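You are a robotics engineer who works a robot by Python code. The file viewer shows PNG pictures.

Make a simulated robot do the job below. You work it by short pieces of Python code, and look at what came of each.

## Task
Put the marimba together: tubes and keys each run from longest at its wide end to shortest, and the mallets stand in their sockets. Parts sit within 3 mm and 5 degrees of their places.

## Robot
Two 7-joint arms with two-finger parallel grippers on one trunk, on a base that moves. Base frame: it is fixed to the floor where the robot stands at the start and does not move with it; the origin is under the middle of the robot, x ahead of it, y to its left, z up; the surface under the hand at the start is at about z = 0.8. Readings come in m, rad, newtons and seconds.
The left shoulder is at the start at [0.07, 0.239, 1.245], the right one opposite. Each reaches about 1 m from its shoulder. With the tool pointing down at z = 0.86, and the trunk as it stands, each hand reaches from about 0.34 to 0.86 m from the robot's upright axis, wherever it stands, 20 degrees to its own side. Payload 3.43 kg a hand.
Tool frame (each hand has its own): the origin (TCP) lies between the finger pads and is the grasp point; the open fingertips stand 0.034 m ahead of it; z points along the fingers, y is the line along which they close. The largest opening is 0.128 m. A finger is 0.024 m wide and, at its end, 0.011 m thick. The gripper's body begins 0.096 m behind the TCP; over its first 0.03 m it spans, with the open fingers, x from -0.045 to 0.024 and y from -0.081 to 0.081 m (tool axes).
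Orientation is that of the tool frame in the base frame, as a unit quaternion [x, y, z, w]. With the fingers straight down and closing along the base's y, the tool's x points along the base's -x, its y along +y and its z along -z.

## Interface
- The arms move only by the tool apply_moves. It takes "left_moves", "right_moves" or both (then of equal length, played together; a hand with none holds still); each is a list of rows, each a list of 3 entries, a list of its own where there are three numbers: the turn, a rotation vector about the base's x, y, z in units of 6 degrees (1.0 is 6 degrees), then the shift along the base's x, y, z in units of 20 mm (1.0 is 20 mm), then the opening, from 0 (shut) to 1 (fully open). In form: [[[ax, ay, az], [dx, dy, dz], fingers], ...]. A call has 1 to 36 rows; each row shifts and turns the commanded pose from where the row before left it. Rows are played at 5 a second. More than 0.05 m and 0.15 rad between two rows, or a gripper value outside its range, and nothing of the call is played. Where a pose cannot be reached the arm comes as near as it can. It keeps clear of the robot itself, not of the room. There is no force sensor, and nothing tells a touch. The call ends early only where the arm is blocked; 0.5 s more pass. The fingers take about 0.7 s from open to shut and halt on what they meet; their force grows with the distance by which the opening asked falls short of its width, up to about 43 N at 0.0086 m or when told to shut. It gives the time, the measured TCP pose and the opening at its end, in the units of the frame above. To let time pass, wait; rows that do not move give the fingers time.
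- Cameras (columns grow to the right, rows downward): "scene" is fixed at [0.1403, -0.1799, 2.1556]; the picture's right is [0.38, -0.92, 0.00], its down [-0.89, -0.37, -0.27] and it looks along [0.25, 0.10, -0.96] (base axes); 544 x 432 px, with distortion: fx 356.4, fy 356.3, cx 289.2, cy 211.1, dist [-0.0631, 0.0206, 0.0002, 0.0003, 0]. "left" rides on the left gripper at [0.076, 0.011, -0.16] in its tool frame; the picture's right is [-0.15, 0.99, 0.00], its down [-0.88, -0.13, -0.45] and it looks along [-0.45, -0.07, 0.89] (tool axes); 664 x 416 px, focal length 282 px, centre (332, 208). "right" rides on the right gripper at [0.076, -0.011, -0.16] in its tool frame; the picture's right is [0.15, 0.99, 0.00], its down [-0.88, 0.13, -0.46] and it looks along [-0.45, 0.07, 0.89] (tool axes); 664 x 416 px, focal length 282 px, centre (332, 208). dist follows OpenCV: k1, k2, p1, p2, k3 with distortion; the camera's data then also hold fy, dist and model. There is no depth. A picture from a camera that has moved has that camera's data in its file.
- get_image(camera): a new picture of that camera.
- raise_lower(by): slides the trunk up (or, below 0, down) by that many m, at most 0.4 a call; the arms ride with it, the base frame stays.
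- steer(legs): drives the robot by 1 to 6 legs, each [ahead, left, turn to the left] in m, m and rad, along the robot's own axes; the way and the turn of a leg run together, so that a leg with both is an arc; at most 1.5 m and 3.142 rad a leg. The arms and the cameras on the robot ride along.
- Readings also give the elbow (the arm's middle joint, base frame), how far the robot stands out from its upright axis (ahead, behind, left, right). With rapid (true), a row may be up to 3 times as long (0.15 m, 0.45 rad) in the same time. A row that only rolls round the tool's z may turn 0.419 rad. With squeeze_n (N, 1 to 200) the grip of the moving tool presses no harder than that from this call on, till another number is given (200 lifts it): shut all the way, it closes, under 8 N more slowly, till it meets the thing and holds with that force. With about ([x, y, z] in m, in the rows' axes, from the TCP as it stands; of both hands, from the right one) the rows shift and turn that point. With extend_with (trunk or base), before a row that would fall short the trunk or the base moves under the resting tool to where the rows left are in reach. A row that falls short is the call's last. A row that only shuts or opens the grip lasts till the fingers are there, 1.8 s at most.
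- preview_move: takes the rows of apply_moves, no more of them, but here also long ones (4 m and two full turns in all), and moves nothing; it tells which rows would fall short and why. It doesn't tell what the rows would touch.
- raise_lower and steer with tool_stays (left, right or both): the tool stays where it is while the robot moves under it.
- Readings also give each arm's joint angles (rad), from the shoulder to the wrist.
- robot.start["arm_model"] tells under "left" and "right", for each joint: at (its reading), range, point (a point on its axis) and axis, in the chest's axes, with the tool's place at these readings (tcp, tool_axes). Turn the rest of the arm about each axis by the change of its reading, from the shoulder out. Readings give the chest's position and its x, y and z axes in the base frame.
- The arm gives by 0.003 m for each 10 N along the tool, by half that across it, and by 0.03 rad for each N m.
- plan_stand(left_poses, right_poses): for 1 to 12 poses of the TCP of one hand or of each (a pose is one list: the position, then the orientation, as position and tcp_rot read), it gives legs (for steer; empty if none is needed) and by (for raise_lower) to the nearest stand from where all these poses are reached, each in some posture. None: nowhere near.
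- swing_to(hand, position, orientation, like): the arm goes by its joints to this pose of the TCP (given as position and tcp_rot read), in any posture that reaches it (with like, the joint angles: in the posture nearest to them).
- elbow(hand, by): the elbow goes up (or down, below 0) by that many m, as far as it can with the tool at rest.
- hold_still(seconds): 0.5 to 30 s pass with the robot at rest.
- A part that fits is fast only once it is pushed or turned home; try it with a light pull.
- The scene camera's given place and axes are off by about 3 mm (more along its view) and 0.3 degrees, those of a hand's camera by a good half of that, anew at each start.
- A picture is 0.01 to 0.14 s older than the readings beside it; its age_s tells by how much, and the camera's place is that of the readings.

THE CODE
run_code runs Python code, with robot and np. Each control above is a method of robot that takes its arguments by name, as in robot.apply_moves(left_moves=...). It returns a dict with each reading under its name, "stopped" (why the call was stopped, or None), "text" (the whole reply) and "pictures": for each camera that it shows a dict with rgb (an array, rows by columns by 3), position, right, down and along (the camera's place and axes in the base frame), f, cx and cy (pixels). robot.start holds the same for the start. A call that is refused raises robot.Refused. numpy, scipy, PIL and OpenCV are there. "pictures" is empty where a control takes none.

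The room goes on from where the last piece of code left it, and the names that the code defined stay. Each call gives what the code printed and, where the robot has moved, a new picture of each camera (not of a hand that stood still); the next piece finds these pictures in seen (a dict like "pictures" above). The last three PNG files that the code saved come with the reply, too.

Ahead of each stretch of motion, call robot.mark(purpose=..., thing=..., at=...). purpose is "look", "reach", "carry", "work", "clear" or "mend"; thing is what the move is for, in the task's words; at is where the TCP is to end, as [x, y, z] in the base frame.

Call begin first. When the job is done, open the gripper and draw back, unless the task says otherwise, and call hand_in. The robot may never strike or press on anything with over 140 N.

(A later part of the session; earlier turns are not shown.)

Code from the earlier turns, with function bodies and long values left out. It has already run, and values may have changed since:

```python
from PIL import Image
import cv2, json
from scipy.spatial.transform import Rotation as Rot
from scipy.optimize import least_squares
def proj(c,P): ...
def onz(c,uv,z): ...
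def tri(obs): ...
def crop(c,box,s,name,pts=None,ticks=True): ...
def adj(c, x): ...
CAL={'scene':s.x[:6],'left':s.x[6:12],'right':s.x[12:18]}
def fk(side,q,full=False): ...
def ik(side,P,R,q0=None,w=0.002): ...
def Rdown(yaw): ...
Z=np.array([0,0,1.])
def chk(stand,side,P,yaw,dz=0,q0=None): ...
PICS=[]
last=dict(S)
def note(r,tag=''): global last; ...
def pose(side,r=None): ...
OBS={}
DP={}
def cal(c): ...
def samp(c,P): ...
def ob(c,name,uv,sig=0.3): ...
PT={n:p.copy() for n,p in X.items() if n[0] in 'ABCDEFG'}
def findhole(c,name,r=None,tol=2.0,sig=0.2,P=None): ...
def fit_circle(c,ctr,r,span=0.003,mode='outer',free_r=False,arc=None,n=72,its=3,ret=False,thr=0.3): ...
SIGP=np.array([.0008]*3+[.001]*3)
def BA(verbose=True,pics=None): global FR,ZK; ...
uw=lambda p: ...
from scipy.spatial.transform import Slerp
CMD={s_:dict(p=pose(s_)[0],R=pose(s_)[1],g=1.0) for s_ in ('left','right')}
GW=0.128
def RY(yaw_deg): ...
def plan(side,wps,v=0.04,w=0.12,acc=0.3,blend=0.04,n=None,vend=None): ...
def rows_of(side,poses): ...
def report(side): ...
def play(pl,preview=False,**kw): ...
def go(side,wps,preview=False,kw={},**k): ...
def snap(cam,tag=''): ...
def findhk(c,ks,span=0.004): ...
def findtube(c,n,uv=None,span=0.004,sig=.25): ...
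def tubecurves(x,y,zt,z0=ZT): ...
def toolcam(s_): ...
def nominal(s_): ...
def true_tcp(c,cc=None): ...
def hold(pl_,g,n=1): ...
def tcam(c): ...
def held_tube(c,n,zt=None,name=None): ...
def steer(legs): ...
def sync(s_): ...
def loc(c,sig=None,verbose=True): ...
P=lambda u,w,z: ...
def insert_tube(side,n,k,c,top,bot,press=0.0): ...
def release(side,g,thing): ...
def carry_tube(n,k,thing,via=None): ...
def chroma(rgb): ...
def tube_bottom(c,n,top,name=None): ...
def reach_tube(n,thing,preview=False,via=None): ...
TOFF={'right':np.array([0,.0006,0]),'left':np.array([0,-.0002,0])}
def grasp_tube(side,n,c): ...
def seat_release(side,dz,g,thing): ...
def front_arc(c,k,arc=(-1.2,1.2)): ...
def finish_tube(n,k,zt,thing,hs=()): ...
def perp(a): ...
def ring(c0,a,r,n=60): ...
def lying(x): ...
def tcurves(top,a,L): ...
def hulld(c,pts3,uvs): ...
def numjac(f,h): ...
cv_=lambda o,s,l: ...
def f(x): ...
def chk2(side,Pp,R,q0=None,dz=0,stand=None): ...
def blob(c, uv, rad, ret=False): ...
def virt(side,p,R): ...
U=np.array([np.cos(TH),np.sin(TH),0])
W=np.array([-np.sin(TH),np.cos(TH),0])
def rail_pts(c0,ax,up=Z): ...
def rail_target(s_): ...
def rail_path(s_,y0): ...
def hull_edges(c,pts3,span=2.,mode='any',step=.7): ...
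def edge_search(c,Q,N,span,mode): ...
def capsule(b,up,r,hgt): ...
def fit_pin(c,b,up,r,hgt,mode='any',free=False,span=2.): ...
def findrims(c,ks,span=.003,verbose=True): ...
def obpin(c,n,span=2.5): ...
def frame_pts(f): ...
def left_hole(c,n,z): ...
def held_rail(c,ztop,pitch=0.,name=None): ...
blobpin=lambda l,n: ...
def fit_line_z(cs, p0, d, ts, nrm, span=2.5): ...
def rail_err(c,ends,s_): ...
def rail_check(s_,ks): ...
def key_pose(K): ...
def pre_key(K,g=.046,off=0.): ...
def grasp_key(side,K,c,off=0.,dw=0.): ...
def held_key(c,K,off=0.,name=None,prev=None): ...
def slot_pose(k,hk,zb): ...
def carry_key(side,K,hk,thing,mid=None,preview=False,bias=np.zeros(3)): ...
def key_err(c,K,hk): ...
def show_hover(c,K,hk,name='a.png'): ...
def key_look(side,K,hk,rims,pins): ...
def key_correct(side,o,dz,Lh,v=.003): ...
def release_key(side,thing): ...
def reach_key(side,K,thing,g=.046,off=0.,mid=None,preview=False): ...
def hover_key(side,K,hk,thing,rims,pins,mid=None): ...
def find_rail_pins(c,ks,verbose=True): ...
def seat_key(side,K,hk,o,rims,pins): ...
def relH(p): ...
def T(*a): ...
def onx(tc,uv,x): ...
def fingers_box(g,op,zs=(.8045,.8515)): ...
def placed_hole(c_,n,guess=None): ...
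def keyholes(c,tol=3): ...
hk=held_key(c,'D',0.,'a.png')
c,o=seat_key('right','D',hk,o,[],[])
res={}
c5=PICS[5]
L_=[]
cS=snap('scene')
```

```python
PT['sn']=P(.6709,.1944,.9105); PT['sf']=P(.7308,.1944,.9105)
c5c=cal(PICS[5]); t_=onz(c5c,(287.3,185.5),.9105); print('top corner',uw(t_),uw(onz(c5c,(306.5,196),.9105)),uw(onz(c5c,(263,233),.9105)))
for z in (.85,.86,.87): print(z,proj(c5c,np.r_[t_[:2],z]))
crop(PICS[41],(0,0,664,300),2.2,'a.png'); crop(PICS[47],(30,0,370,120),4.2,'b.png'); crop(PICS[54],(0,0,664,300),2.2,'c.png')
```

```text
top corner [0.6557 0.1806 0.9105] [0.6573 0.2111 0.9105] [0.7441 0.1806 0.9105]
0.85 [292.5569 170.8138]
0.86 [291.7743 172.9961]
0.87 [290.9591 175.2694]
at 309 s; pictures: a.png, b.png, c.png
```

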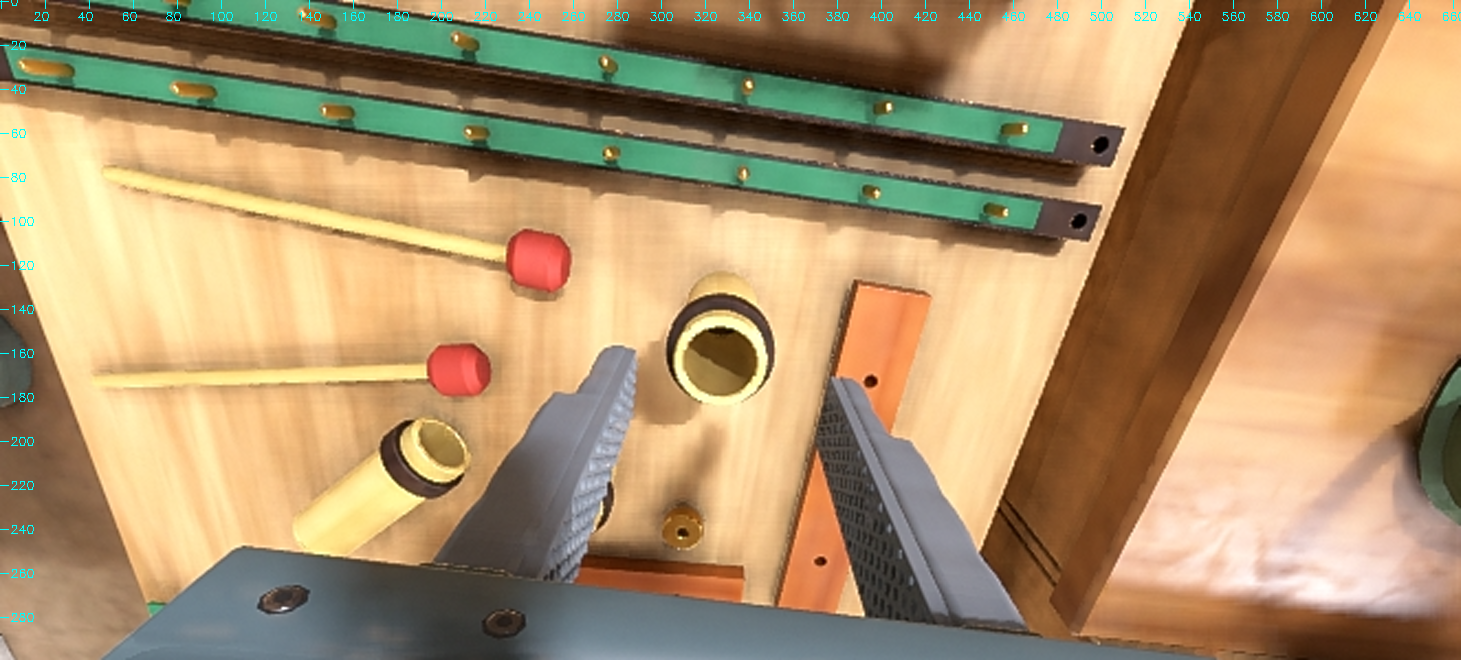

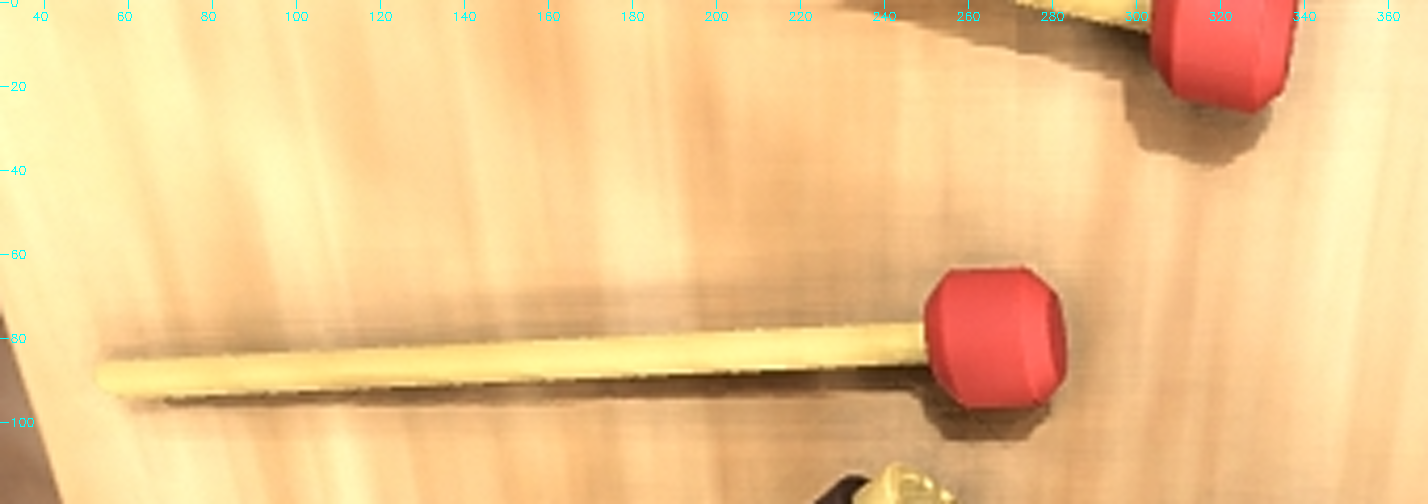

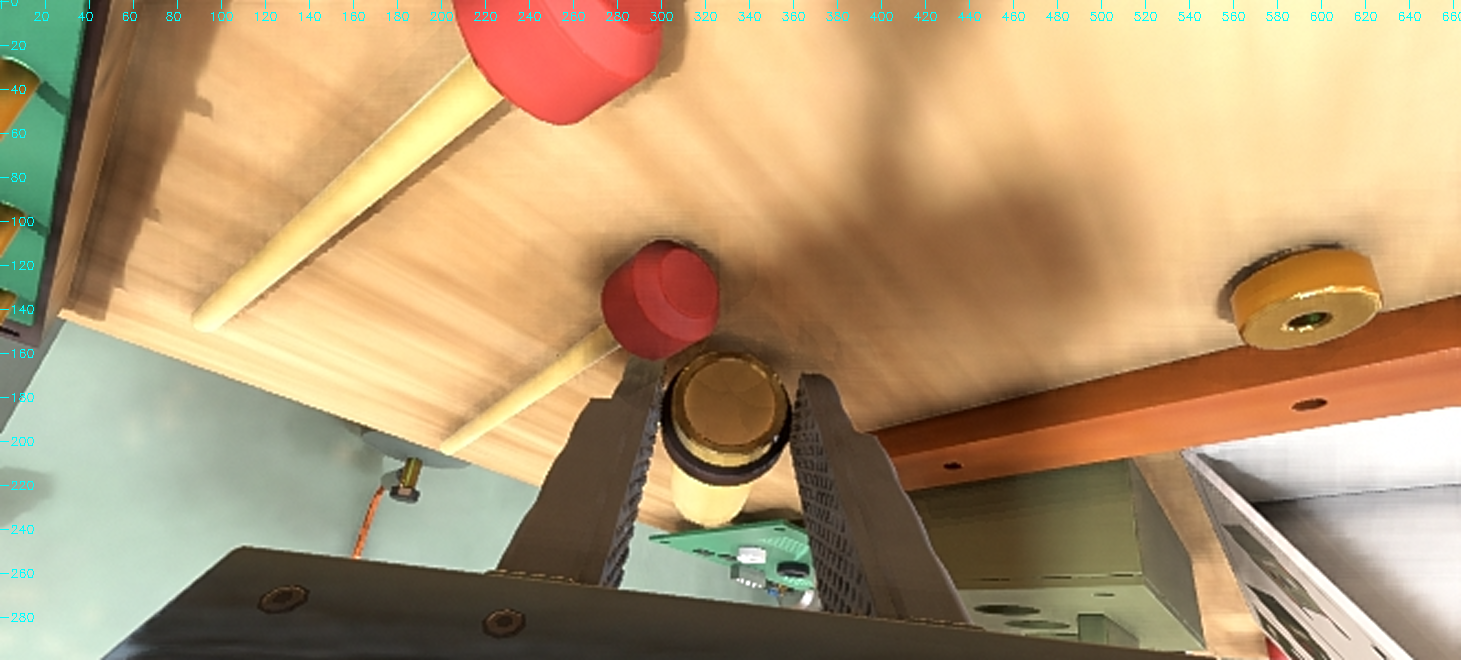

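```python
def redmask(c_):
    im=c_['rgb'].astype(float); r,g,b=im[...,0],im[...,1],im[...,2]
    return ((r>1.75*g)&(np.abs(g-b)<.22*r)&(r>70)&(b>.75*g)).astype(np.uint8)
def redblob(c_,p):
    cc=cal(c_); uv=proj(cc,p); m_=cv2.morphologyEx(redmask(c_),cv2.MORPH_CLOSE,np.ones((3,3),np.uint8)); n,lab,stt,cen=cv2.connectedComponentsWithStats(m_)
    best=min(range(1,n),key=lambda i:np.linalg.norm(cen[i]-uv)+(1000 if stt[i,4]<60 else 0))
    x,y,w_,h_,ar=stt[best]
    if x==0 or y==0 or x+w_>=664 or np.linalg.norm(cen[best]-uv)>15: return None
    return cen[best],ar
MH={}
for nm,p0 in (('m1',np.array([.549,-.144,.814])),('m2',np.array([.489,-.189,.814]))):
    for grp in ((2,5,12),(27,41,47,53),(60,61,74,111,118)):
        ob_=[]
        for i in grp:
            r=redblob(PICS[i],p0)
            if r: cc=cal(PICS[i]); ob_.append((cc,r[0])); d=(p0-cc['position'])@cc['along']
        if len(ob_)>1: p,e=tri(ob_); print(nm,grp,np.round(p,4),e,[np.round(onz(c_,uv,.8155)[:2],4) for c_,uv in ob_])
```

```text
m1 (2, 5, 12) [ 0.5503 -0.1442  0.8167] [[-0.1, -0.0], [-0.2, 0.1], [-0.0, -0.2]] [array([ 0.5508, -0.1438]), array([ 0.5502, -0.1444]), array([ 0.5504, -0.1446])]
m1 (60, 61, 74, 111, 118) [ 0.5499 -0.1444  0.8169] [[0.7, -0.3], [0.4, 0.6], [-1.0, 0.2], [-0.4, 0.2], [0.2, -0.6]] [array([ 0.5504, -0.1455]), array([ 0.5498, -0.145 ]), array([ 0.5501, -0.1441]), array([ 0.5504, -0.1429]), array([ 0.551 , -0.1433])]
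m2 (2, 5, 12) [ 0.4911 -0.1885  0.8163] [[0.3, -0.4], [-0.3, 0.6], [-0.0, 0.0]] [array([ 0.4919, -0.1887]), array([ 0.4903, -0.1884]), array([ 0.4911, -0.1885])]
m2 (27, 41, 47, 53) [ 0.49   -0.1891  0.8129] [[0.2, -0.1], [0.1, 0.4], [-0.5, 0.1]] [array([ 0.491 , -0.1885]), array([ 0.4906, -0.1888]), array([ 0.4931, -0.1884])]
m2 (60, 61, 74, 111, 118) [ 0.4901 -0.1888  0.8178] [[0.2, 0.4], [-1.3, -0.3], [0.7, -0.3], [-0.3, 0.1], [0.2, 0.0]] [array([ 0.4897, -0.1899]), array([ 0.4902, -0.1894]), array([ 0.49  , -0.1908]), array([ 0.4903, -0.1871]), array([ 0.4903, -0.1874])]
at 309 s; pictures: none, as the robot has not moved
```

```python
MS=dict(L=.200,r=.004,R=.015,h=.013,hc=.0068,Rc=.0098)
def head_pts(H,a,s=MS): return np.vstack([ring(H+a*t,a,r_,48) for t,r_ in((-s['h'],s['Rc']),(-s['hc'],s['R']),(s['hc'],s['R']),(s['h'],s['Rc']))])
def shaft_pts(H,a,s=MS): return np.vstack([ring(H-a*(s['L']-.0015),a,s['r'],32),ring(H-a*s['L'],a,s['r']*.65,32),ring(H,a,s['r'],32)])
def redim(c_):
    im=c_['rgb'].astype(np.float32); x=(im[...,0]-im[...,1])/(im[...,0]+im[...,1]+30)*400
    return dict(c_,rgb=np.repeat(np.clip(x,0,255)[...,None],3,2))
def mallet_edges(cc,H,a,s,span,vmax=250,mask=None):
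    out=[]
    E,w_,N=hull_edges(redim(cc),head_pts(H,a,s),span,'down',1.); ok=(w_>.4)&(E[:,0]>2)&(E[:,0]<661)&(E[:,1]>2)&(E[:,1]<vmax)
    if mask is not None: ok&=mask(E)
    out.append(E[ok])
    E,w_,N=hull_edges(cc,shaft_pts(H,a,s),span,'any',1.5); ok=(w_>.4)&(E[:,0]>2)&(E[:,0]<661)&(E[:,1]>2)&(E[:,1]<vmax)
    ok&=hulld(cc,head_pts(H,a,s),E)<-3
    if mask is not None: ok&=mask(E)
    out.append(E[ok]); return out
def unit(v): return v/np.linalg.norm(v)
M={'m1':[np.array([.5502,-.1444,.816]),unit(np.array([.549-.364,-.144+.069,.011]))],'m2':[np.array([.4905,-.1887,.816]),unit(np.array([.489-.29,-.189+.16,.011]))]}
views={'m1':[2,12,41,53,118,111,99],'m2':[2,12,41,47,27,53,118,111,99]}
keys_=['L','r','R','h','hc','Rc']
for span in (4,3,2,1.5):
    ED={(n,i):mallet_edges(cal(PICS[i]),*M[n],MS,span) for n in M for i in views[n]}; CC={i:cal(PICS[i]) for n in M for i in views[n]}
    def unpack(x):
        s={k:MS[k]+x[10+j] for j,k in enumerate(keys_)}; mm={}
        for j,n in enumerate(M):
            e1,e2=perp(M[n][1]); mm[n]=[M[n][0]+x[5*j:5*j+3],unit(M[n][1]+(e1*x[5*j+3]+e2*x[5*j+4])/.2)]
        return mm,s
    def f(x):
        mm,s=unpack(x); return np.concatenate([np.r_[hulld(CC[i],head_pts(*mm[n],s),e[0]) if len(e[0]) else [],hulld(CC[i],shaft_pts(*mm[n],s),e[1]) if len(e[1]) else []] for (n,i),e in ED.items()]+[x/.01])
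    J=lambda x:np.stack([(f(x+d)-f(x-d))/2e-4 for d in np.eye(16)*1e-4],1)
    sol=least_squares(f,np.zeros(16),jac=J,x_scale=1e-3,loss='soft_l1',f_scale=.5,max_nfev=4); mm,s=unpack(sol.x); M.update(mm); MS.update(s)
    print(span,{k:round(v*1000,2) for k,v in MS.items()},np.sqrt(np.mean(sol.fun**2)).round(2))
for n in M: print(n,'H',np.round(M[n][0],4),'a',np.round(M[n][1],4),'tail',np.round(M[n][0]-M[n][1]*MS['L'],4),'yaw',np.degrees(np.arctan2(M[n][1][1],M[n][1][0])),uw(M[n][0]),uw(M[n][0]-M[n][1]*MS['L']))
def outline(cc,pts,step=3):
    hl=cv2.convexHull(proj(cc,pts).astype(np.float32))[:,0].astype(float); hl=np.vstack([hl,hl[:1]]); s=np.r_[0,np.cumsum(np.linalg.norm(np.diff(hl,axis=0),axis=1))]
    ss=np.arange(0,s[-1],step); return np.stack([np.interp(ss,s,hl[:,k]) for k in (0,1)],1)
def over2(cc,uvs,box,s,name):
    im=crop(cc,box,s,name)
    for u,v in np.vstack(uvs): cv2.circle(im,(int(round((u-box[0]+.5)*s-.5)),int(round((v-box[1]+.5)*s-.5))),1,(0,160,255),-1)
    Image.fromarray(im).save(name)
cc=cal(PICS[47]); over2(cc,[outline(cc,fn(*M[n])) for n in M for fn in (head_pts,shaft_pts)],(30,0,370,120),4.2,'a.png')
cc=cal(PICS[53]); over2(cc,[outline(cc,fn(*M[n])) for n in M for fn in (head_pts,shaft_pts)],(100,0,370,190),5,'b.png')
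```

```text
4 {'L': np.float64(201.74), 'r': np.float64(3.87), 'R': np.float64(13.52), 'h': np.float64(12.97), 'hc': np.float64(7.82), 'Rc': np.float64(8.62)} 0.77
3 {'L': np.float64(202.43), 'r': np.float64(3.85), 'R': np.float64(13.31), 'h': np.float64(12.89), 'hc': np.float64(7.75), 'Rc': np.float64(8.67)} 0.58
2 {'L': np.float64(202.28), 'r': np.float64(3.85), 'R': np.float64(13.32), 'h': np.float64(12.9), 'hc': np.float64(7.76), 'Rc': np.float64(8.65)} 0.48
1.5 {'L': np.float64(202.2), 'r': np.float64(3.87), 'R': np.float64(13.32), 'h': np.float64(12.89), 'hc': np.float64(7.76), 'Rc': np.float64(8.66)} 0.43
m1 H [ 0.5495 -0.1444  0.814 ] a [ 0.9252 -0.3771  0.0421] tail [ 0.3624 -0.0682  0.8055] yaw -22.175119405327806 [0.5659 0.0507 0.814 ] [0.3641 0.0589 0.8055]
m2 H [ 0.4902 -0.1888  0.8142] a [ 0.9874 -0.1525  0.0422] tail [ 0.2906 -0.1579  0.8057] yaw -8.779642626220527 [ 0.5252 -0.0111  0.8142] [ 0.3269 -0.0499  0.8057]
at 309 s; pictures: a.png, b.png
```

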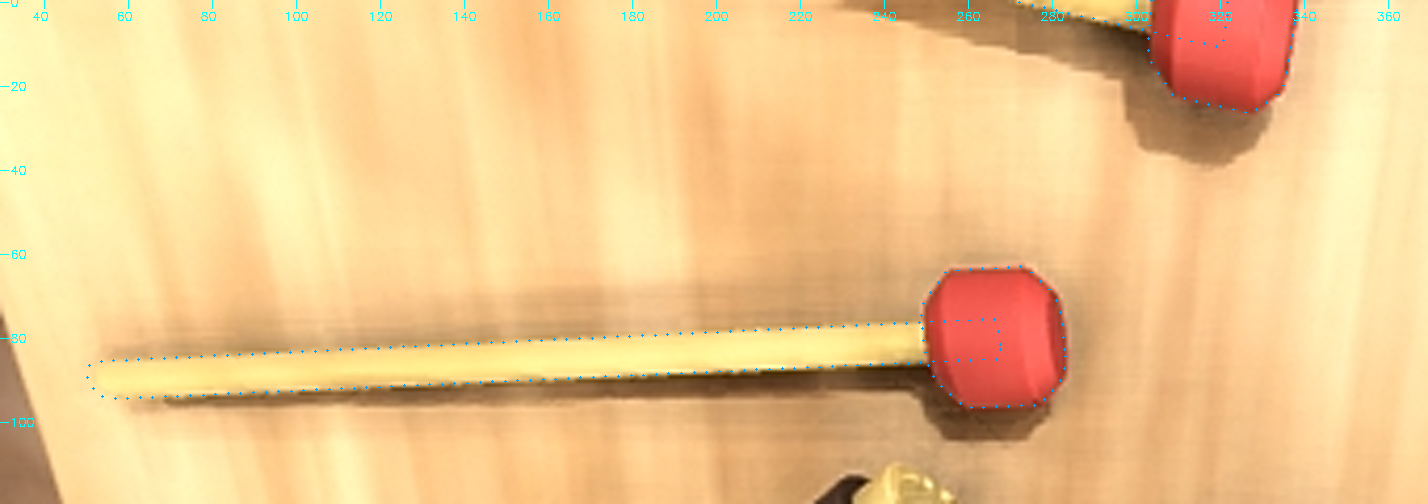

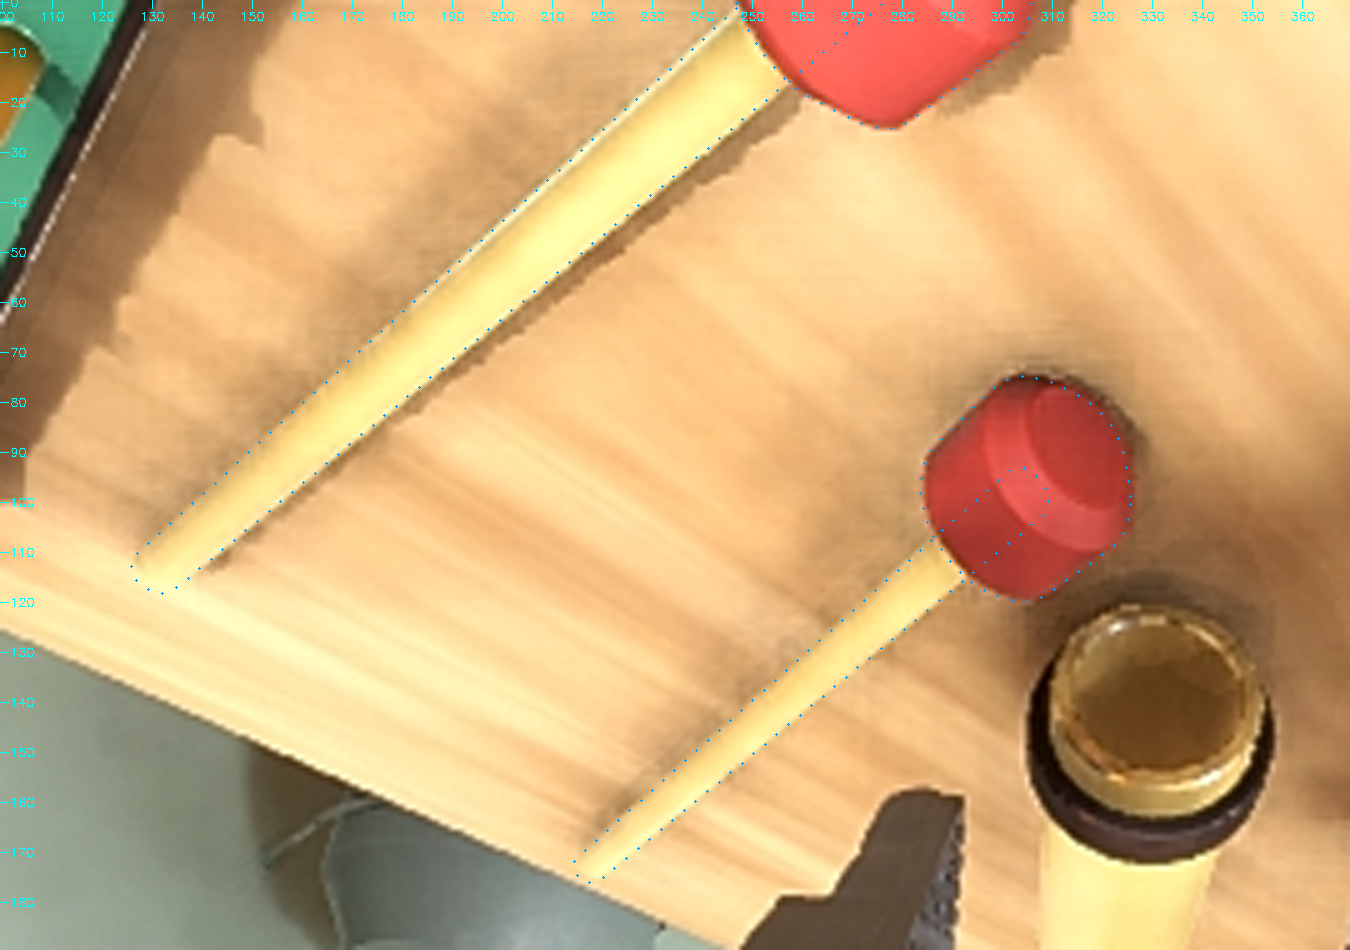

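```python
am=robot.start['arm_model']['right']; print([np.round(j['range'],2).tolist() for j in am['joints']] if 'joints' in am else am)
def Rgrip(a,n,th,opt):
    # a: tail->head, n: side the wrist stands on, th: angle between tool z and -a
    t=np.radians(th); n=unit(n-a*(n@a)); z=-a*np.cos(t)-n*np.sin(t); x=a*np.sin(t)-n*np.cos(t)
    if opt=='C': x=-x
    return np.stack([x,np.cross(z,x),z],1)
q0=last['right_joint angles']
for opt,th,l in (('A',45,.2),('C',45,.15),('C',60,.15),('C',90,.11)):
    print('==',opt,th)
    for n in M:
        H,a=M[n]; R=Rgrip(a,Z,th,opt); p=H-a*(MS['L']-l)-R[:,2]*.028
        print(' pick',n,*chk2('right',p,R,q0))
    for psi in (0,30,60,90,-30):
        nn=-W*np.cos(np.radians(psi))-U*np.sin(np.radians(psi)); R=Rgrip(Z,nn,th,opt)
        for s_ in ('sf','sn'):
            p=PT[s_]+Z*(l-.03)-R[:,2]*.028; print(' place',psi,s_,*chk2('right',p,R,q0))
```

```text
{'at': [1.35734, 0.88645, -0.94091, 2.2712, -1.37043, 2.0094, -1.75563], 'range': [[-1.15192, 2.96706], [-0.40143, 2.56563], [-2.56563, 2.56563], [0.03491, 2.51327], [-2.86234, 2.86234], [-2.00713, 2.00713], [-3.00197, 3.00197]], 'point': [[0.0648, -0.1631, 0.0007], [0.0648, -0.2392, 0.0007], [0.1442, -0.3388, -0.0162], [0.3537, -0.5545, -0.0409], [0.4021, -0.4672, 0.011], [0.4395, -0.2635, 0.1084], [0.4399, -0.2635, 0.0534]], 'axis': [[0.0, -1.0, 0.0002], [-0.2077, -0.0002, -0.9782], [0.6183, -0.7749, -0.1311], [-0.2786, -0.3722, 0.8854], [0.1634, 0.8901, 0.4255], [-0.9829, 0.1839, -0.0073], [0.0074, -0.0003, -1.0]], 'slides': [False, False, False, False, False, False, False], 'tcp': [0.4413, -0.2636, -0.1276], 'tool_axes': [[-1.0, 0.0001, -0.0074], [0.0001, 1.0, -0.0003], [0.0074, -0.0003, -1.0]]}
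== A 45
 pick m1 [ 1.56  0.71 -2.57  2.51 -2.59  0.91 -3.  ] 0.3761 elb [ 0.606 -0.195  1.218] wr [0.462 0.047 1.031]
 pick m2 [ 1.13  1.31 -1.71  1.75 -1.3   1.62  0.66] 0.0 elb [ 0.414 -0.36   1.183] wr [ 0.665 -0.216  1.008]
 place 0 sf [ 1.39  1.43 -1.31  1.82 -1.02  1.08 -0.83] 0.0 elb [ 0.382 -0.378  1.239] wr [ 0.69  -0.241  1.267]
 place 0 sn [ 1.41  1.53 -1.35  2.03 -1.05  1.   -0.74] 0.0 elb [ 0.342 -0.39   1.246] wr [ 0.634 -0.221  1.267]
 place 30 sf [ 1.4   1.53 -1.34  2.15 -1.58  0.85  0.06] 0.0001 elb [ 0.342 -0.39   1.246] wr [ 0.611 -0.186  1.267]
 place 30 sn [ 1.46  1.61 -1.4   2.33 -1.66  0.84  0.2 ] 0.0001 elb [ 0.308 -0.397  1.251] wr [ 0.554 -0.165  1.267]
 place 60 sf [ 1.24  1.42 -1.14  2.38 -2.16  1.2   0.99] 0.0001 elb [ 0.382 -0.377  1.23 ] wr [ 0.57  -0.098  1.267]
 place 60 sn [ 1.23  1.46 -1.11  2.51 -2.14  1.25  1.07] 0.0137 elb [ 0.37  -0.382  1.235] wr [ 0.528 -0.085  1.271]
 place 90 sf [ 0.92  1.   -0.68  2.42 -2.43  2.01  1.34] 0.0001 elb [ 0.494 -0.293  1.118] wr [ 0.578 -0.002  1.267]
 place 90 sn [ 1.2   1.06 -1.01  2.51 -2.27  2.01  1.6 ] 0.0233 elb [ 0.506 -0.302  1.179] wr [0.549 0.019 1.275]
 place -30 sf [ 1.36  1.21 -1.22  1.47 -0.89  1.54 -1.33] 0.0 elb [ 0.463 -0.338  1.221] wr [ 0.786 -0.249  1.267]
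 place -30 sn [ 1.37  1.33 -1.27  1.72 -0.86  1.43 -1.26] 0.0 elb [ 0.421 -0.361  1.23 ] wr [ 0.73  -0.229  1.267]
== C 45
 pick m1 [ 1.    1.28 -1.54  1.78 -1.22  1.53 -2.24] 0.0 elb [ 0.417 -0.355  1.166] wr [ 0.667 -0.192  1.006]
 pick m2 [ 1.02  1.39 -1.64  1.9  -1.35  1.56 -2.42] 0.0 elb [ 0.382 -0.373  1.188] wr [ 0.615 -0.208  1.006]
 place 0 sf [ 2.28  1.32 -2.57  2.21 -1.89  0.48 -3.  ] 0.1261 elb [ 0.401 -0.366  1.307] wr [ 0.615 -0.13   1.195]
 place 0 sn [ 2.34  1.39 -2.57  2.34 -1.87  0.59 -3.  ] 0.1103 elb [ 0.377 -0.377  1.292] wr [ 0.575 -0.117  1.206]
 place 30 sf [ 2.42  1.49 -2.57  2.16 -1.7   0.64 -3.  ] 0.0057 elb [ 0.347 -0.388  1.268] wr [ 0.608 -0.18   1.217]
 place 30 sn [ 1.36  1.61 -1.47  2.33 -1.8   0.72 -2.91] 0.0001 elb [ 0.309 -0.396  1.247] wr [ 0.554 -0.165  1.217]
 place 60 sf [ 1.32  1.43 -1.4   2.38 -2.32  1.09 -2.07] 0.0 elb [ 0.38  -0.378  1.23 ] wr [ 0.57  -0.098  1.217]
 place 60 sn [ 1.24  1.46 -1.33  2.51 -2.34  1.15 -2.  ] 0.0135 elb [ 0.367 -0.382  1.229] wr [ 0.527 -0.085  1.219]
 place 90 sf [ 1.35  1.16 -1.41  2.42 -2.44  1.7  -1.49] 0.0 elb [ 0.481 -0.326  1.208] wr [ 0.578 -0.002  1.217]
 place 90 sn [ 1.24  1.11 -1.28  2.51 -2.4   1.86 -1.44] 0.0236 elb [ 0.495 -0.312  1.186] wr [0.549 0.02  1.221]
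 place -30 sf [ 2.06  1.19 -2.57  2.15 -2.29  0.16 -3.  ] 0.2335 elb [ 0.456 -0.339  1.306] wr [ 0.63  -0.109  1.128]
 place -30 sn [ 2.16  1.19 -2.57  2.34 -2.15  0.39 -3.  ] 0.2168 elb [ 0.448 -0.341  1.322] wr [ 0.585 -0.072  1.168]
== C 60
 pick m1 [ 1.06  1.39 -1.59  2.02 -1.44  1.36 -2.08] 0.0 elb [ 0.386 -0.373  1.193] wr [ 0.614 -0.171  1.046]
 pick m2 [ 1.07  1.52 -1.69  2.11 -1.54  1.38 -2.31] 0.0 elb [ 0.338 -0.389  1.217] wr [ 0.559 -0.199  1.046]
 place 0 sf [ 2.1   1.41 -2.57  2.13 -2.07  0.04 -3.  ] 0.13 elb [ 0.38  -0.378  1.267] wr [ 0.603 -0.173  1.119]
 place 0 sn [-0.42  1.98 -0.23  1.97 -2.86 -0.62 -2.13] 0.0001 elb [ 0.383 -0.353  1.386] wr [ 0.619 -0.26   1.162]
 place 30 sf [-0.03  1.71 -0.36  2.17 -1.8   0.13 -3.  ] 0.0007 elb [ 0.324 -0.391  1.296] wr [ 0.578 -0.212  1.162]
 place 30 sn [ 1.25  1.7  -1.58  2.34 -2.06  0.28 -2.82] 0.0001 elb [ 0.272 -0.401  1.253] wr [ 0.522 -0.192  1.162]
 place 60 sf [ 1.2   1.5  -1.5   2.46 -2.86  0.93 -1.76] 0.0001 elb [ 0.352 -0.387  1.226] wr [ 0.528 -0.106  1.163]
 place 60 sn [ 0.14  1.52 -0.47  2.51 -2.86  0.9  -1.8 ] 0.035 elb [ 0.326 -0.392  1.216] wr [ 0.503 -0.11   1.156]
 place 90 sf [ 1.29  1.14 -1.57  2.51 -2.86  1.78 -1.38] 0.0001 elb [ 0.485 -0.32   1.189] wr [0.538 0.012 1.163]
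 place 90 sn [ 1.18  1.03 -1.48  2.51 -2.86  1.95 -1.38] 0.051 elb [ 0.513 -0.291  1.156] wr [0.535 0.046 1.153]
 place -30 sf [ 1.74  0.91 -2.57  0.97 -2.86 -1.6  -2.21] 0.0838 elb [ 0.554 -0.264  1.268] wr [ 0.841 -0.313  1.096]
 place -30 sn [ 1.8   1.03 -2.57  1.29 -2.86 -1.4  -2.27] 0.1121 elb [ 0.519 -0.298  1.275] wr [ 0.786 -0.283  1.068]
== C 90
 pick m1 [ 0.98  1.52 -1.7   2.51 -2.24  1.2  -1.49] 0.0041 elb [ 0.335 -0.39   1.213] wr [ 0.458 -0.108  1.072]
 pick m2 [ 1.03  1.79 -1.91  2.51 -2.31  0.99 -1.93] 0.0062 elb [ 0.233 -0.402  1.27 ] wr [ 0.392 -0.179  1.071]
 place 0 sf [ 1.07  1.36 -1.69  1.52 -2.8  -1.04 -2.3 ] 0.0001 elb [ 0.393 -0.369  1.186] wr [ 0.664 -0.314  0.99 ]
 place 0 sn [ 1.02  1.46 -1.71  1.73 -2.77 -0.96 -2.41] 0.0001 elb [ 0.358 -0.383  1.201] wr [ 0.607 -0.293  0.99 ]
 place 30 sf [-0.29  1.38 -0.31  1.97 -2.17 -0.46 -3.  ] 0.0002 elb [ 0.295 -0.387  1.15 ] wr [ 0.552 -0.236  0.99 ]
 place 30 sn [ 1.84  1.66 -2.57  2.09 -2.14 -0.56 -3.  ] 0.0354 elb [ 0.279 -0.399  1.215] wr [ 0.504 -0.247  1.014]
 place 60 sf [ 2.33  2.14 -2.57  2.38 -2.86  0.32 -2.31] 0.1192 elb [ 0.151 -0.358  1.079] wr [ 0.453 -0.207  1.087]
 place 60 sn [ 2.56  2.57 -2.57  2.51 -2.4   0.58 -3.  ] 0.0954 elb [ 0.104 -0.24   0.938] wr [ 0.407 -0.166  1.07 ]
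 place 90 sf [ 1.78  0.6  -2.57  2.32 -2.86  2.01 -0.55] 0.0901 elb [ 0.627 -0.151  1.296] wr [0.558 0.078 1.057]
 place 90 sn [ 1.8   0.62 -2.57  2.45 -2.86  2.01 -0.55] 0.1116 elb [ 0.621 -0.161  1.304] wr [0.523 0.074 1.081]
 place -30 sf [ 1.39  1.   -2.17  0.96 -2.86 -1.74 -2.24] 0.0001 elb [ 0.526 -0.286  1.185] wr [ 0.8   -0.325  0.99 ]
 place -30 sn [ 1.54  1.11 -2.35  1.27 -2.86 -1.57 -2.34] 0.0001 elb [ 0.493 -0.318  1.217] wr [ 0.743 -0.305  0.99 ]
at 309 s; pictures: none, as the robot has not moved
```

```python
TH=40; LG=.153; ZGR=.0326
def m_pick(n):
    H,a=M[n]; R=Rgrip(a,Z,TH,'C'); G=H-a*(MS['L']-LG); return G-R[:,2]*ZGR,R
def m_place(s_,psi,dz):
    nn=-W*np.cos(np.radians(psi))-U*np.sin(np.radians(psi)); R=Rgrip(Z,nn,TH,'C'); return PT[s_]+Z*(LG+dz)-R[:,2]*ZGR,R
p1,R1_=m_pick('m1'); p2,R2_=m_pick('m2'); print(p1,p2,[ (p+R@[-.012,0,.034])[2]-.8005 for p,R in ((p1,R1_),(p2,R2_))])
c_=CMD['right']; g0=.036/GW
seq=[(c_['p']+Z*.07,c_['R'],g0),(p1+Z*.035,R1_,g0),(p1,R1_,g0),(p1+Z*.06,R1_,g0),(*m_place('sf',48,.025),g0),(*m_place('sf',48,-.065),g0),(p2+Z*.035,R2_,g0),(p2,R2_,g0),(p2+Z*.06,R2_,g0),(*m_place('sn',42,.025),g0),(*m_place('sn',42,-.065),g0)]
print(robot.preview_move(right_moves=rows_of('right',seq))['text'])
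q=np.array(last['right_joint angles'])
for (pa,Ra,_),(pb,Rb,_) in zip([(c_['p'],c_['R'],0)]+seq[:-1],seq):
    sl=Slerp([0,1],Rot.from_matrix([Ra,Rb])); qs=[]
    for t in np.linspace(0,1,7)[1:]:
        r=chk2('right',pa*(1-t)+pb*t,sl(t).as_matrix(),q); q=r[0]; qs.append(q)
    qs=np.array(qs); print(r[0],r[1],'min j6',qs[:,5].min(),'min j7',qs[:,6].min(),'max j4',qs[:,3].max(),'elb',np.round(uw(r[3]),2),'wr',np.round(uw(r[5]),2),'turn',np.degrees((Rot.from_matrix(Rb@Ra.T)).magnitude()).round())
```

```text
[ 0.5263 -0.135   0.8339] [ 0.4654 -0.1849  0.8341] [np.float64(0.0016145795878728109), np.float64(0.0018299721925041368)]
every row is in reach
[ 1.55  0.92 -1.31  1.85 -1.51  1.81 -1.74] 0.0 min j6 1.72 min j7 -1.75 max j4 1.87 elb [ 0.62 -0.05  1.25] wr [0.7  0.27 1.33] turn 0.0
[ 1.04  1.28 -1.51  1.74 -1.13  1.66 -2.25] 0.0 min j6 1.66 min j7 -2.25 max j4 1.9 elb [ 0.52 -0.19  1.17] wr [0.72 0.04 1.03] turn 48.0
[ 0.98  1.24 -1.52  1.68 -1.16  1.61 -2.29] 0.0 min j6 1.61 min j7 -2.29 max j4 1.73 elb [ 0.52 -0.18  1.16] wr [0.72 0.04 0.99] turn 0.0
[ 1.04  1.3  -1.46  1.77 -1.11  1.7  -2.21] 0.0 min j6 1.63 min j7 -2.28 max j4 1.77 elb [ 0.51 -0.2   1.18] wr [0.72 0.04 1.05] turn 0.0
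[ 1.33  1.45 -1.16  2.27 -1.86  1.13 -2.52] 0.0 min j6 1.13 min j7 -2.52 max j4 2.27 elb [ 0.48 -0.23  1.24] wr [0.6  0.08 1.29] turn 96.0
[ 1.17  1.46 -1.28  2.27 -2.1   0.94 -2.44] 0.0 min j6 0.94 min j7 -2.51 max j4 2.28 elb [ 0.48 -0.23  1.22] wr [0.6  0.08 1.2 ] turn 0.0
[ 0.99  1.38 -1.52  1.87 -1.27  1.72 -2.41] 0.0 min j6 1.14 min j7 -2.46 max j4 2.26 elb [ 0.49 -0.22  1.19] wr [0.67 0.02 1.03] turn 92.0
[ 0.94  1.34 -1.55  1.81 -1.3   1.66 -2.45] 0.0 min j6 1.66 min j7 -2.45 max j4 1.86 elb [ 0.5  -0.21  1.17] wr [0.67 0.02 0.99] turn 0.0
[ 1.01  1.41 -1.49  1.9  -1.24  1.76 -2.39] 0.0 min j6 1.68 min j7 -2.44 max j4 1.9 elb [ 0.48 -0.23  1.2 ] wr [0.67 0.02 1.05] turn 0.0
[ 1.33  1.54 -1.16  2.41 -1.81  1.09 -2.56] 0.0 min j6 1.09 min j7 -2.56 max j4 2.41 elb [ 0.45 -0.25  1.25] wr [0.56 0.07 1.29] turn 94.0
[ 1.17  1.54 -1.32  2.41 -2.1   0.9  -2.47] 0.0 min j6 0.9 min j7 -2.55 max j4 2.42 elb [ 0.45 -0.25  1.24] wr [0.56 0.07 1.2 ] turn 0.0
at 309 s; pictures: scene
```

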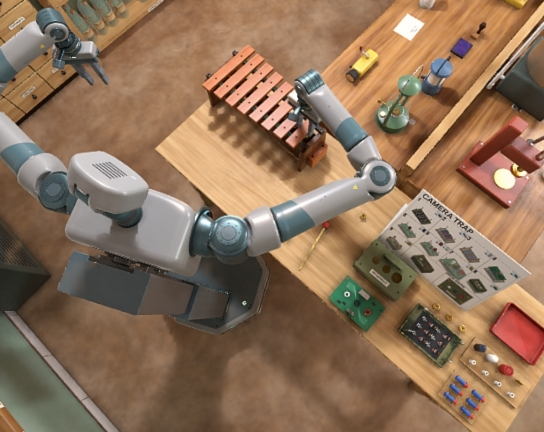

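```python
def hand_cloud(op):
    pts=[]
    for z in np.linspace(-.096,.034,14):
        t=.011 if z>-.012 else .016
        for x in (-.012,.012):
            for y in (op/2,op/2+t): pts+= [[x,y,z],[x,-y,z]]
    for z in (-.096,-.126,-.15):
        for x in (-.045,-.01,.024):
            for y in np.linspace(-.081,.081,7): pts.append([x,y,z])
    for z in np.linspace(-.15,-.28,5): pts+=list(ring(np.array([0,0,z]),Z,.058,12))
    for dx in (-.025,.03):
        for dy in (-.045,.045):
            for dz in (-.03,.02): pts.append([.076+dx,-.011+dy,-.16+dz])
    return np.array(pts)
BOX={'block':((.655,.18,.84),(.746,.214,.9105)),'plate':((.61,.212,.8),(.79,.23,.962)),'rails':((.647,.207,.96),(.754,.72,.9825)),'keys':((.59,.245,.98),(.81,.68,1.003)),'lid':((.47,-.38,.8),(.602,-.18,.875)),'board':((.62,-.61,.8),(.8,-.19,1.05)),'frame':((.62,.22,.8),(.78,.71,.96))}
UWZ=np.stack([U,W,Z],1)
def segd(Q,A,B):
    d=B-A; t=np.clip((Q-A)@d/(d@d),0,1); return np.linalg.norm(Q-A-t[:,None]*d,axis=1)
def clear(pl_,held=None,others=(),skip=()):
    out={}; prev=(CMD['right']['p'],CMD['right']['R'],CMD['right']['g'])
    for k,cur in enumerate(pl_):
        sl=Slerp([0,1],Rot.from_matrix([prev[1],cur[1]]))
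        for t in (.33,.66,1):
            p=prev[0]*(1-t)+cur[0]*t; R=sl(t).as_matrix()
            sets={'hand':p+hand_cloud(max(cur[2]*GW,.0075))@R.T}
            if held is not None: sets['mallet']=p+np.linspace(held[0],held[0]-held[1]*MS['L'],21)@R.T
            for sn_,Q in sets.items():
                q=Q@UWZ; ds={'table':(q[:,2]-.8005).min()}
                for b,(lo,hi) in BOX.items(): ds[b]=np.linalg.norm(np.maximum(np.maximum(np.array(lo)-q,q-np.array(hi)),0),axis=1).min()
                for j,(H,a) in enumerate(others): ds['other%d'%j]=min((segd(Q,H,H-a*MS['L'])-.004).min(),(np.linalg.norm(Q-H,axis=1)-.016).min())
                for b,d in ds.items():
                    if d<out.get((sn_,b),(9,))[0]: out[(sn_,b)]=(round(float(d),4),k)
        prev=cur
    print(len(pl_),'rows',{k:v for k,v in out.items() if v[0]<.04})
c_=CMD['right']; sl=Slerp([0,1],Rot.from_matrix([c_['R'],R1_]))
pre1=p1+Z*.035
pl_=plan('right',[(c_['p']+Z*.065,None,None),(P(.60,.11,1.04),sl(.55).as_matrix(),g0),(pre1+Z*.045,R1_,g0),(pre1,None,None)],v=.036,w=.12,blend=.04)
clear(pl_[2:],others=[M['m2'],M['m1']]); play({'right':pl_},preview=True)
print([np.round(uw(x[0]),3).tolist() for x in pl_[:6]])
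```

```text
14 rows {('hand', 'table'): (0.0366, 13), ('hand', 'rails'): (0.0222, 0), ('hand', 'keys'): (0.0017, 0), ('hand', 'other0'): (0.0255, 13), ('hand', 'other1'): (0.0267, 13)}
16 every row is in reach
[[0.701, 0.267, 1.029], [0.701, 0.267, 1.045], [0.7, 0.265, 1.069], [0.69, 0.251, 1.082], [0.672, 0.223, 1.075], [0.654, 0.194, 1.066]]
at 309 s; pictures: scene
```

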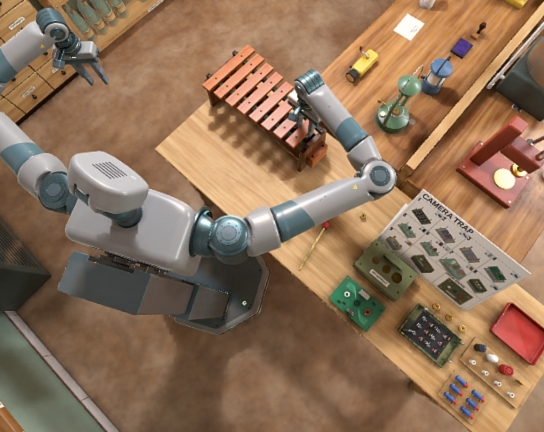

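```python
robot.mark(purpose='reach',thing='first mallet',at=p1.tolist()); play({'right':pl_})
c=snap('right','over m1'); cc=cal(c)
over2(cc,[outline(cc,fn(*M[n])) for n in M for fn in (head_pts,shaft_pts)],(180,20,480,300),4,'a.png')
```

```text
right at [ 0.5255 -0.136   0.8694] err mm [-0.8 -1.   0.5] rot mrad [-0.9  0.3 -3.9] grip 0.0361 q [1.066, 1.304, -1.525, 1.766, -1.117, 1.658, -2.236] elb [0.4202, -0.356, 1.1662] ch [0.145, 0.2574, 1.2378]
at 313 s; pictures: scene, right, a.png
```

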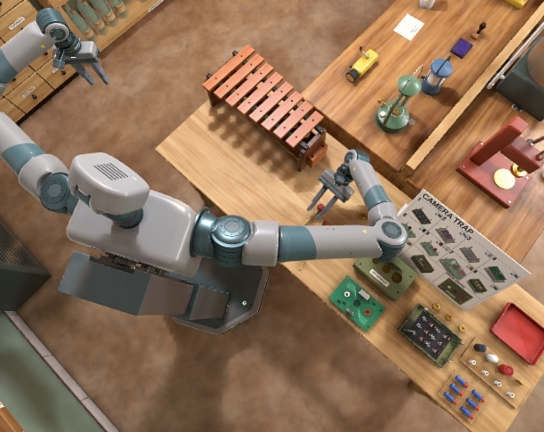

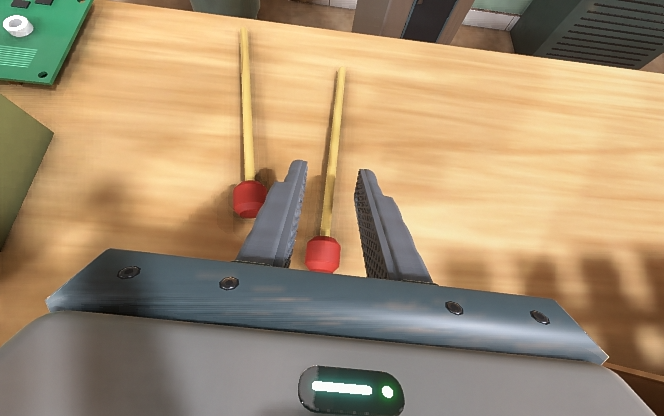

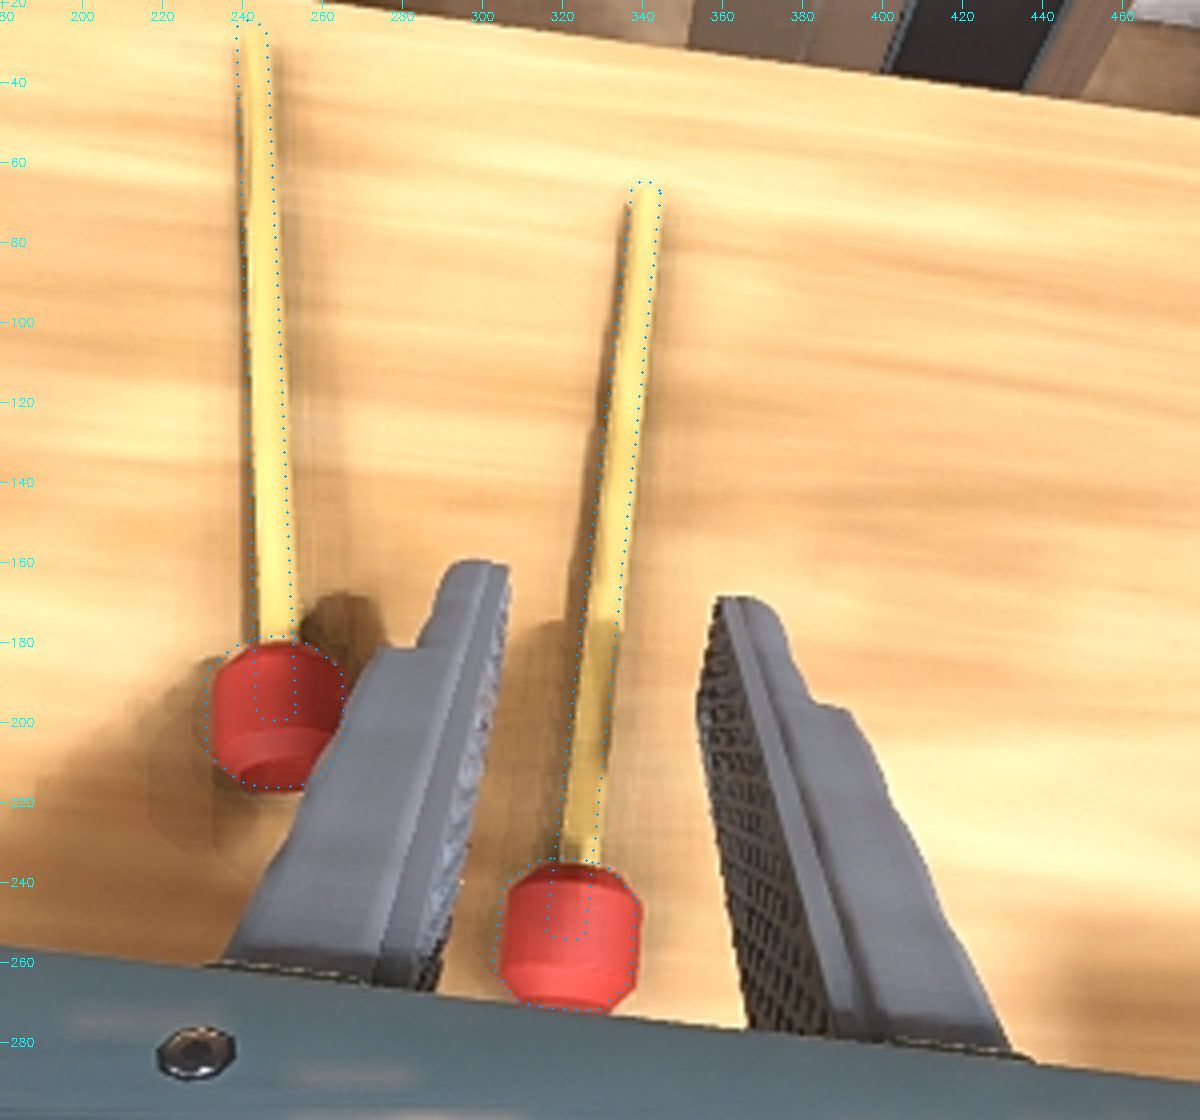

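```python
def hueim(c_):
    im=c_['rgb'].astype(np.float32); x=(im[...,1]-im[...,2])/(np.maximum(im[...,0]-im[...,2],0)+25)*255
    return dict(c_,rgb=np.repeat(np.clip(x,0,255)[...,None],3,2))
def hand_mask(c_):
    tc=tcam(c_); op=c_['grip']; polys=[]
    for sg in (1,-1):
        polys.append(np.array([[x,sg*y,z] for x in(-.0125,.0125) for y,z in((op/2-.0005,.035),(op/2+.011,.035),(op/2+.017,-.011),(op/2+.017,-.095),(op/2-.0005,-.095))]))
    def f(E):
        if len(E)==0: return np.zeros(0,bool)
        ok=E[:,1]<248+(E[:,0]-105)*.0975-3
        for pl in polys: ok&=hulld(tc,pl,E)<-1.5
        return ok
    return f
def mallet_edges(cc,H,a,s,span,vmax=300,mask=None):
    out=[]
    for im,pts,stp in ((redim(cc),head_pts(H,a,s),1.),(hueim(cc),shaft_pts(H,a,s),1.)):
        E,w_,N=hull_edges(im,pts,span,'down',stp); ok=(w_>.3)&(E[:,0]>2)&(E[:,0]<661)&(E[:,1]>2)&(E[:,1]<vmax)
        if out: ok&=hulld(cc,head_pts(H,a,s),E)<-3
        if mask is not None: ok&=mask(E)
        out.append(E[ok])
    return out
def loc_mallets(c,ns):
    mk=hand_mask(c)
    for span in (3.5,2,1.5):
        ED={n:mallet_edges(cal(c),*M[n],MS,span,mask=mk) for n in ns}
        def f(x):
            cc=adj(c,CAL[c['cam']]+x); return np.concatenate([np.r_[hulld(cc,head_pts(*M[n]),e[0]),hulld(cc,shaft_pts(*M[n]),e[1])]/2 for n,e in ED.items()]+[x/SIGP])
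        J=lambda x:np.stack([(f(x+d)-f(x-d))/2e-4 for d in np.eye(6)*1e-4],1)
        s=least_squares(f,DP.get(c['i'],np.zeros(6)),jac=J,x_scale=1e-3,loss='soft_l1',f_scale=1,max_nfev=6); DP[c['i']]=s.x
    print('loc',np.round(s.x*1000,1),'rms px',(2*np.sqrt(np.mean(s.fun[:-6]**2))).round(2),'SIGP',SIGP)
loc_mallets(c,['m1','m2']); cc=cal(c)
over2(cc,[outline(cc,fn(*M[n])) for n in M for fn in (head_pts,shaft_pts)],(180,20,480,300),4,'a.png')
p,R=true_tcp(c); tip=p+R@(TOFF['right']+[0,0,.034]); tipc=CMD['right']['p']+CMD['right']['R'][:,2]*.034
print('tip-cmd',(tip-tipc)*1000,'rot',Rot.from_matrix(R@R1_.T).as_rotvec()*1000,TOFF)
crop(hueim(c),(180,20,480,300),3,'b.png')
```

```text
loc [-0.8 -1.1 -1.2  0.5 -0.1  0.4] rms px 0.4 SIGP [0.0008 0.0008 0.0008 0.001  0.001  0.001 ]
tip-cmd [ 0.12   -1.0049  1.9658] rot [-1.6896  1.5341 -2.3939] {'right': array([0.    , 0.0006, 0.    ]), 'left': array([ 0.    , -0.0002,  0.    ])}
Traceback (most recent call last):
  File "code138", line 35, in <module>
    crop(hueim(c),(180,20,480,300),3,'b.png')
    ~~~~^^^^^^^^^^^^^^^^^^^^^^^^^^^^^^^^^^^^^
  File "code2", line 56, in crop
    Image.fromarray(im).save(name)
    ~~~~~~~~~~~~~~~^^^^
TypeError: Cannot handle this data type: (1, 1, 3), <f4
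at 313 s; pictures: a.png
```

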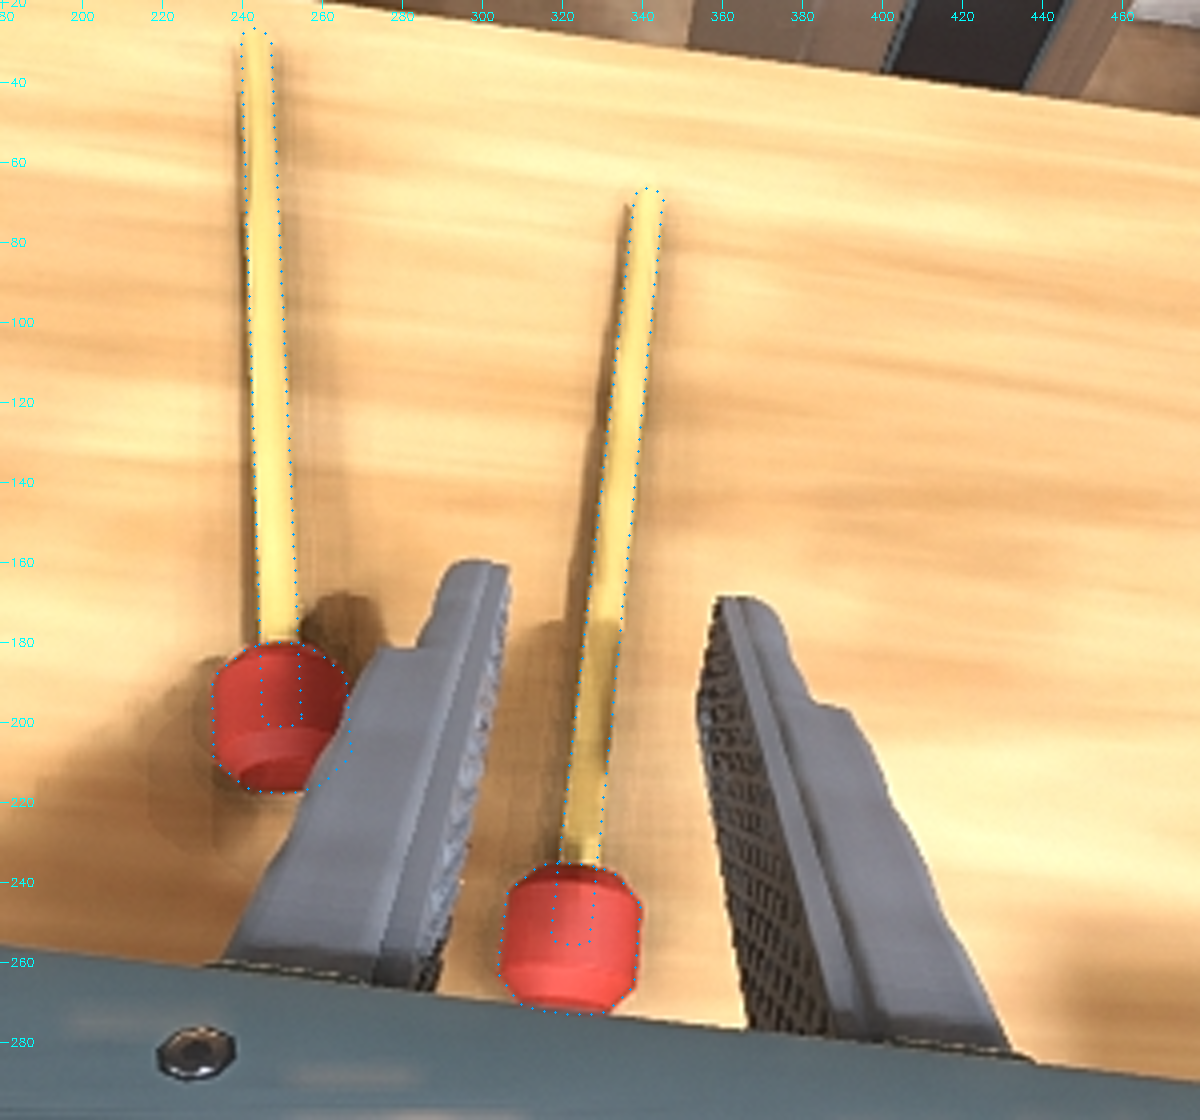

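```python
g=p1-(tip-tipc)*[1,1,.3]
pl_=plan('right',[(g,R1_,.022/GW)],v=.012,acc=.4)
play({'right':hold(hold(pl_,pl_[-1][2]),0.)},squeeze_n=14)
c=snap('right','grip m1'); print(c['grip']); loc_mallets(c,['m1','m2']); cc=cal(c)
p,R=true_tcp(c); Hm=R.T@(M['m1'][0]-p); am_=R.T@M['m1'][1]; print(Hm*1000,am_,(Hm-am_*MS['L'])*1000,'corner z',(p+R@[-.012,0,.034])[2]-.8005)
over2(cc,[outline(cc,fn(*M[n])) for n in M for fn in (head_pts,shaft_pts)],(200,10,420,280),4.5,'a.png')
```

```text
right at [ 0.525  -0.1341  0.8341] err mm [-1.2 -0.1  0.8] rot mrad [ 4.8  1.8 -2.1] grip 0.0063 q [1.009, 1.265, -1.538, 1.714, -1.143, 1.609, -2.279] elb [0.427, -0.3524, 1.1549] ch [0.1451, 0.2575, 1.2377]
0.0063
loc [ 0.1 -1.2 -0.4  0.8 -0.1 -0.4] rms px 0.31 SIGP [0.0008 0.0008 0.0008 0.001  0.001  0.001 ]
[-33.3573   0.2374  -5.1743] [-0.6399  0.0041 -0.7685] [ 96.0331  -0.5864 150.2152] corner z 0.0030001483754013014
at 316 s; pictures: scene, right, a.png
```

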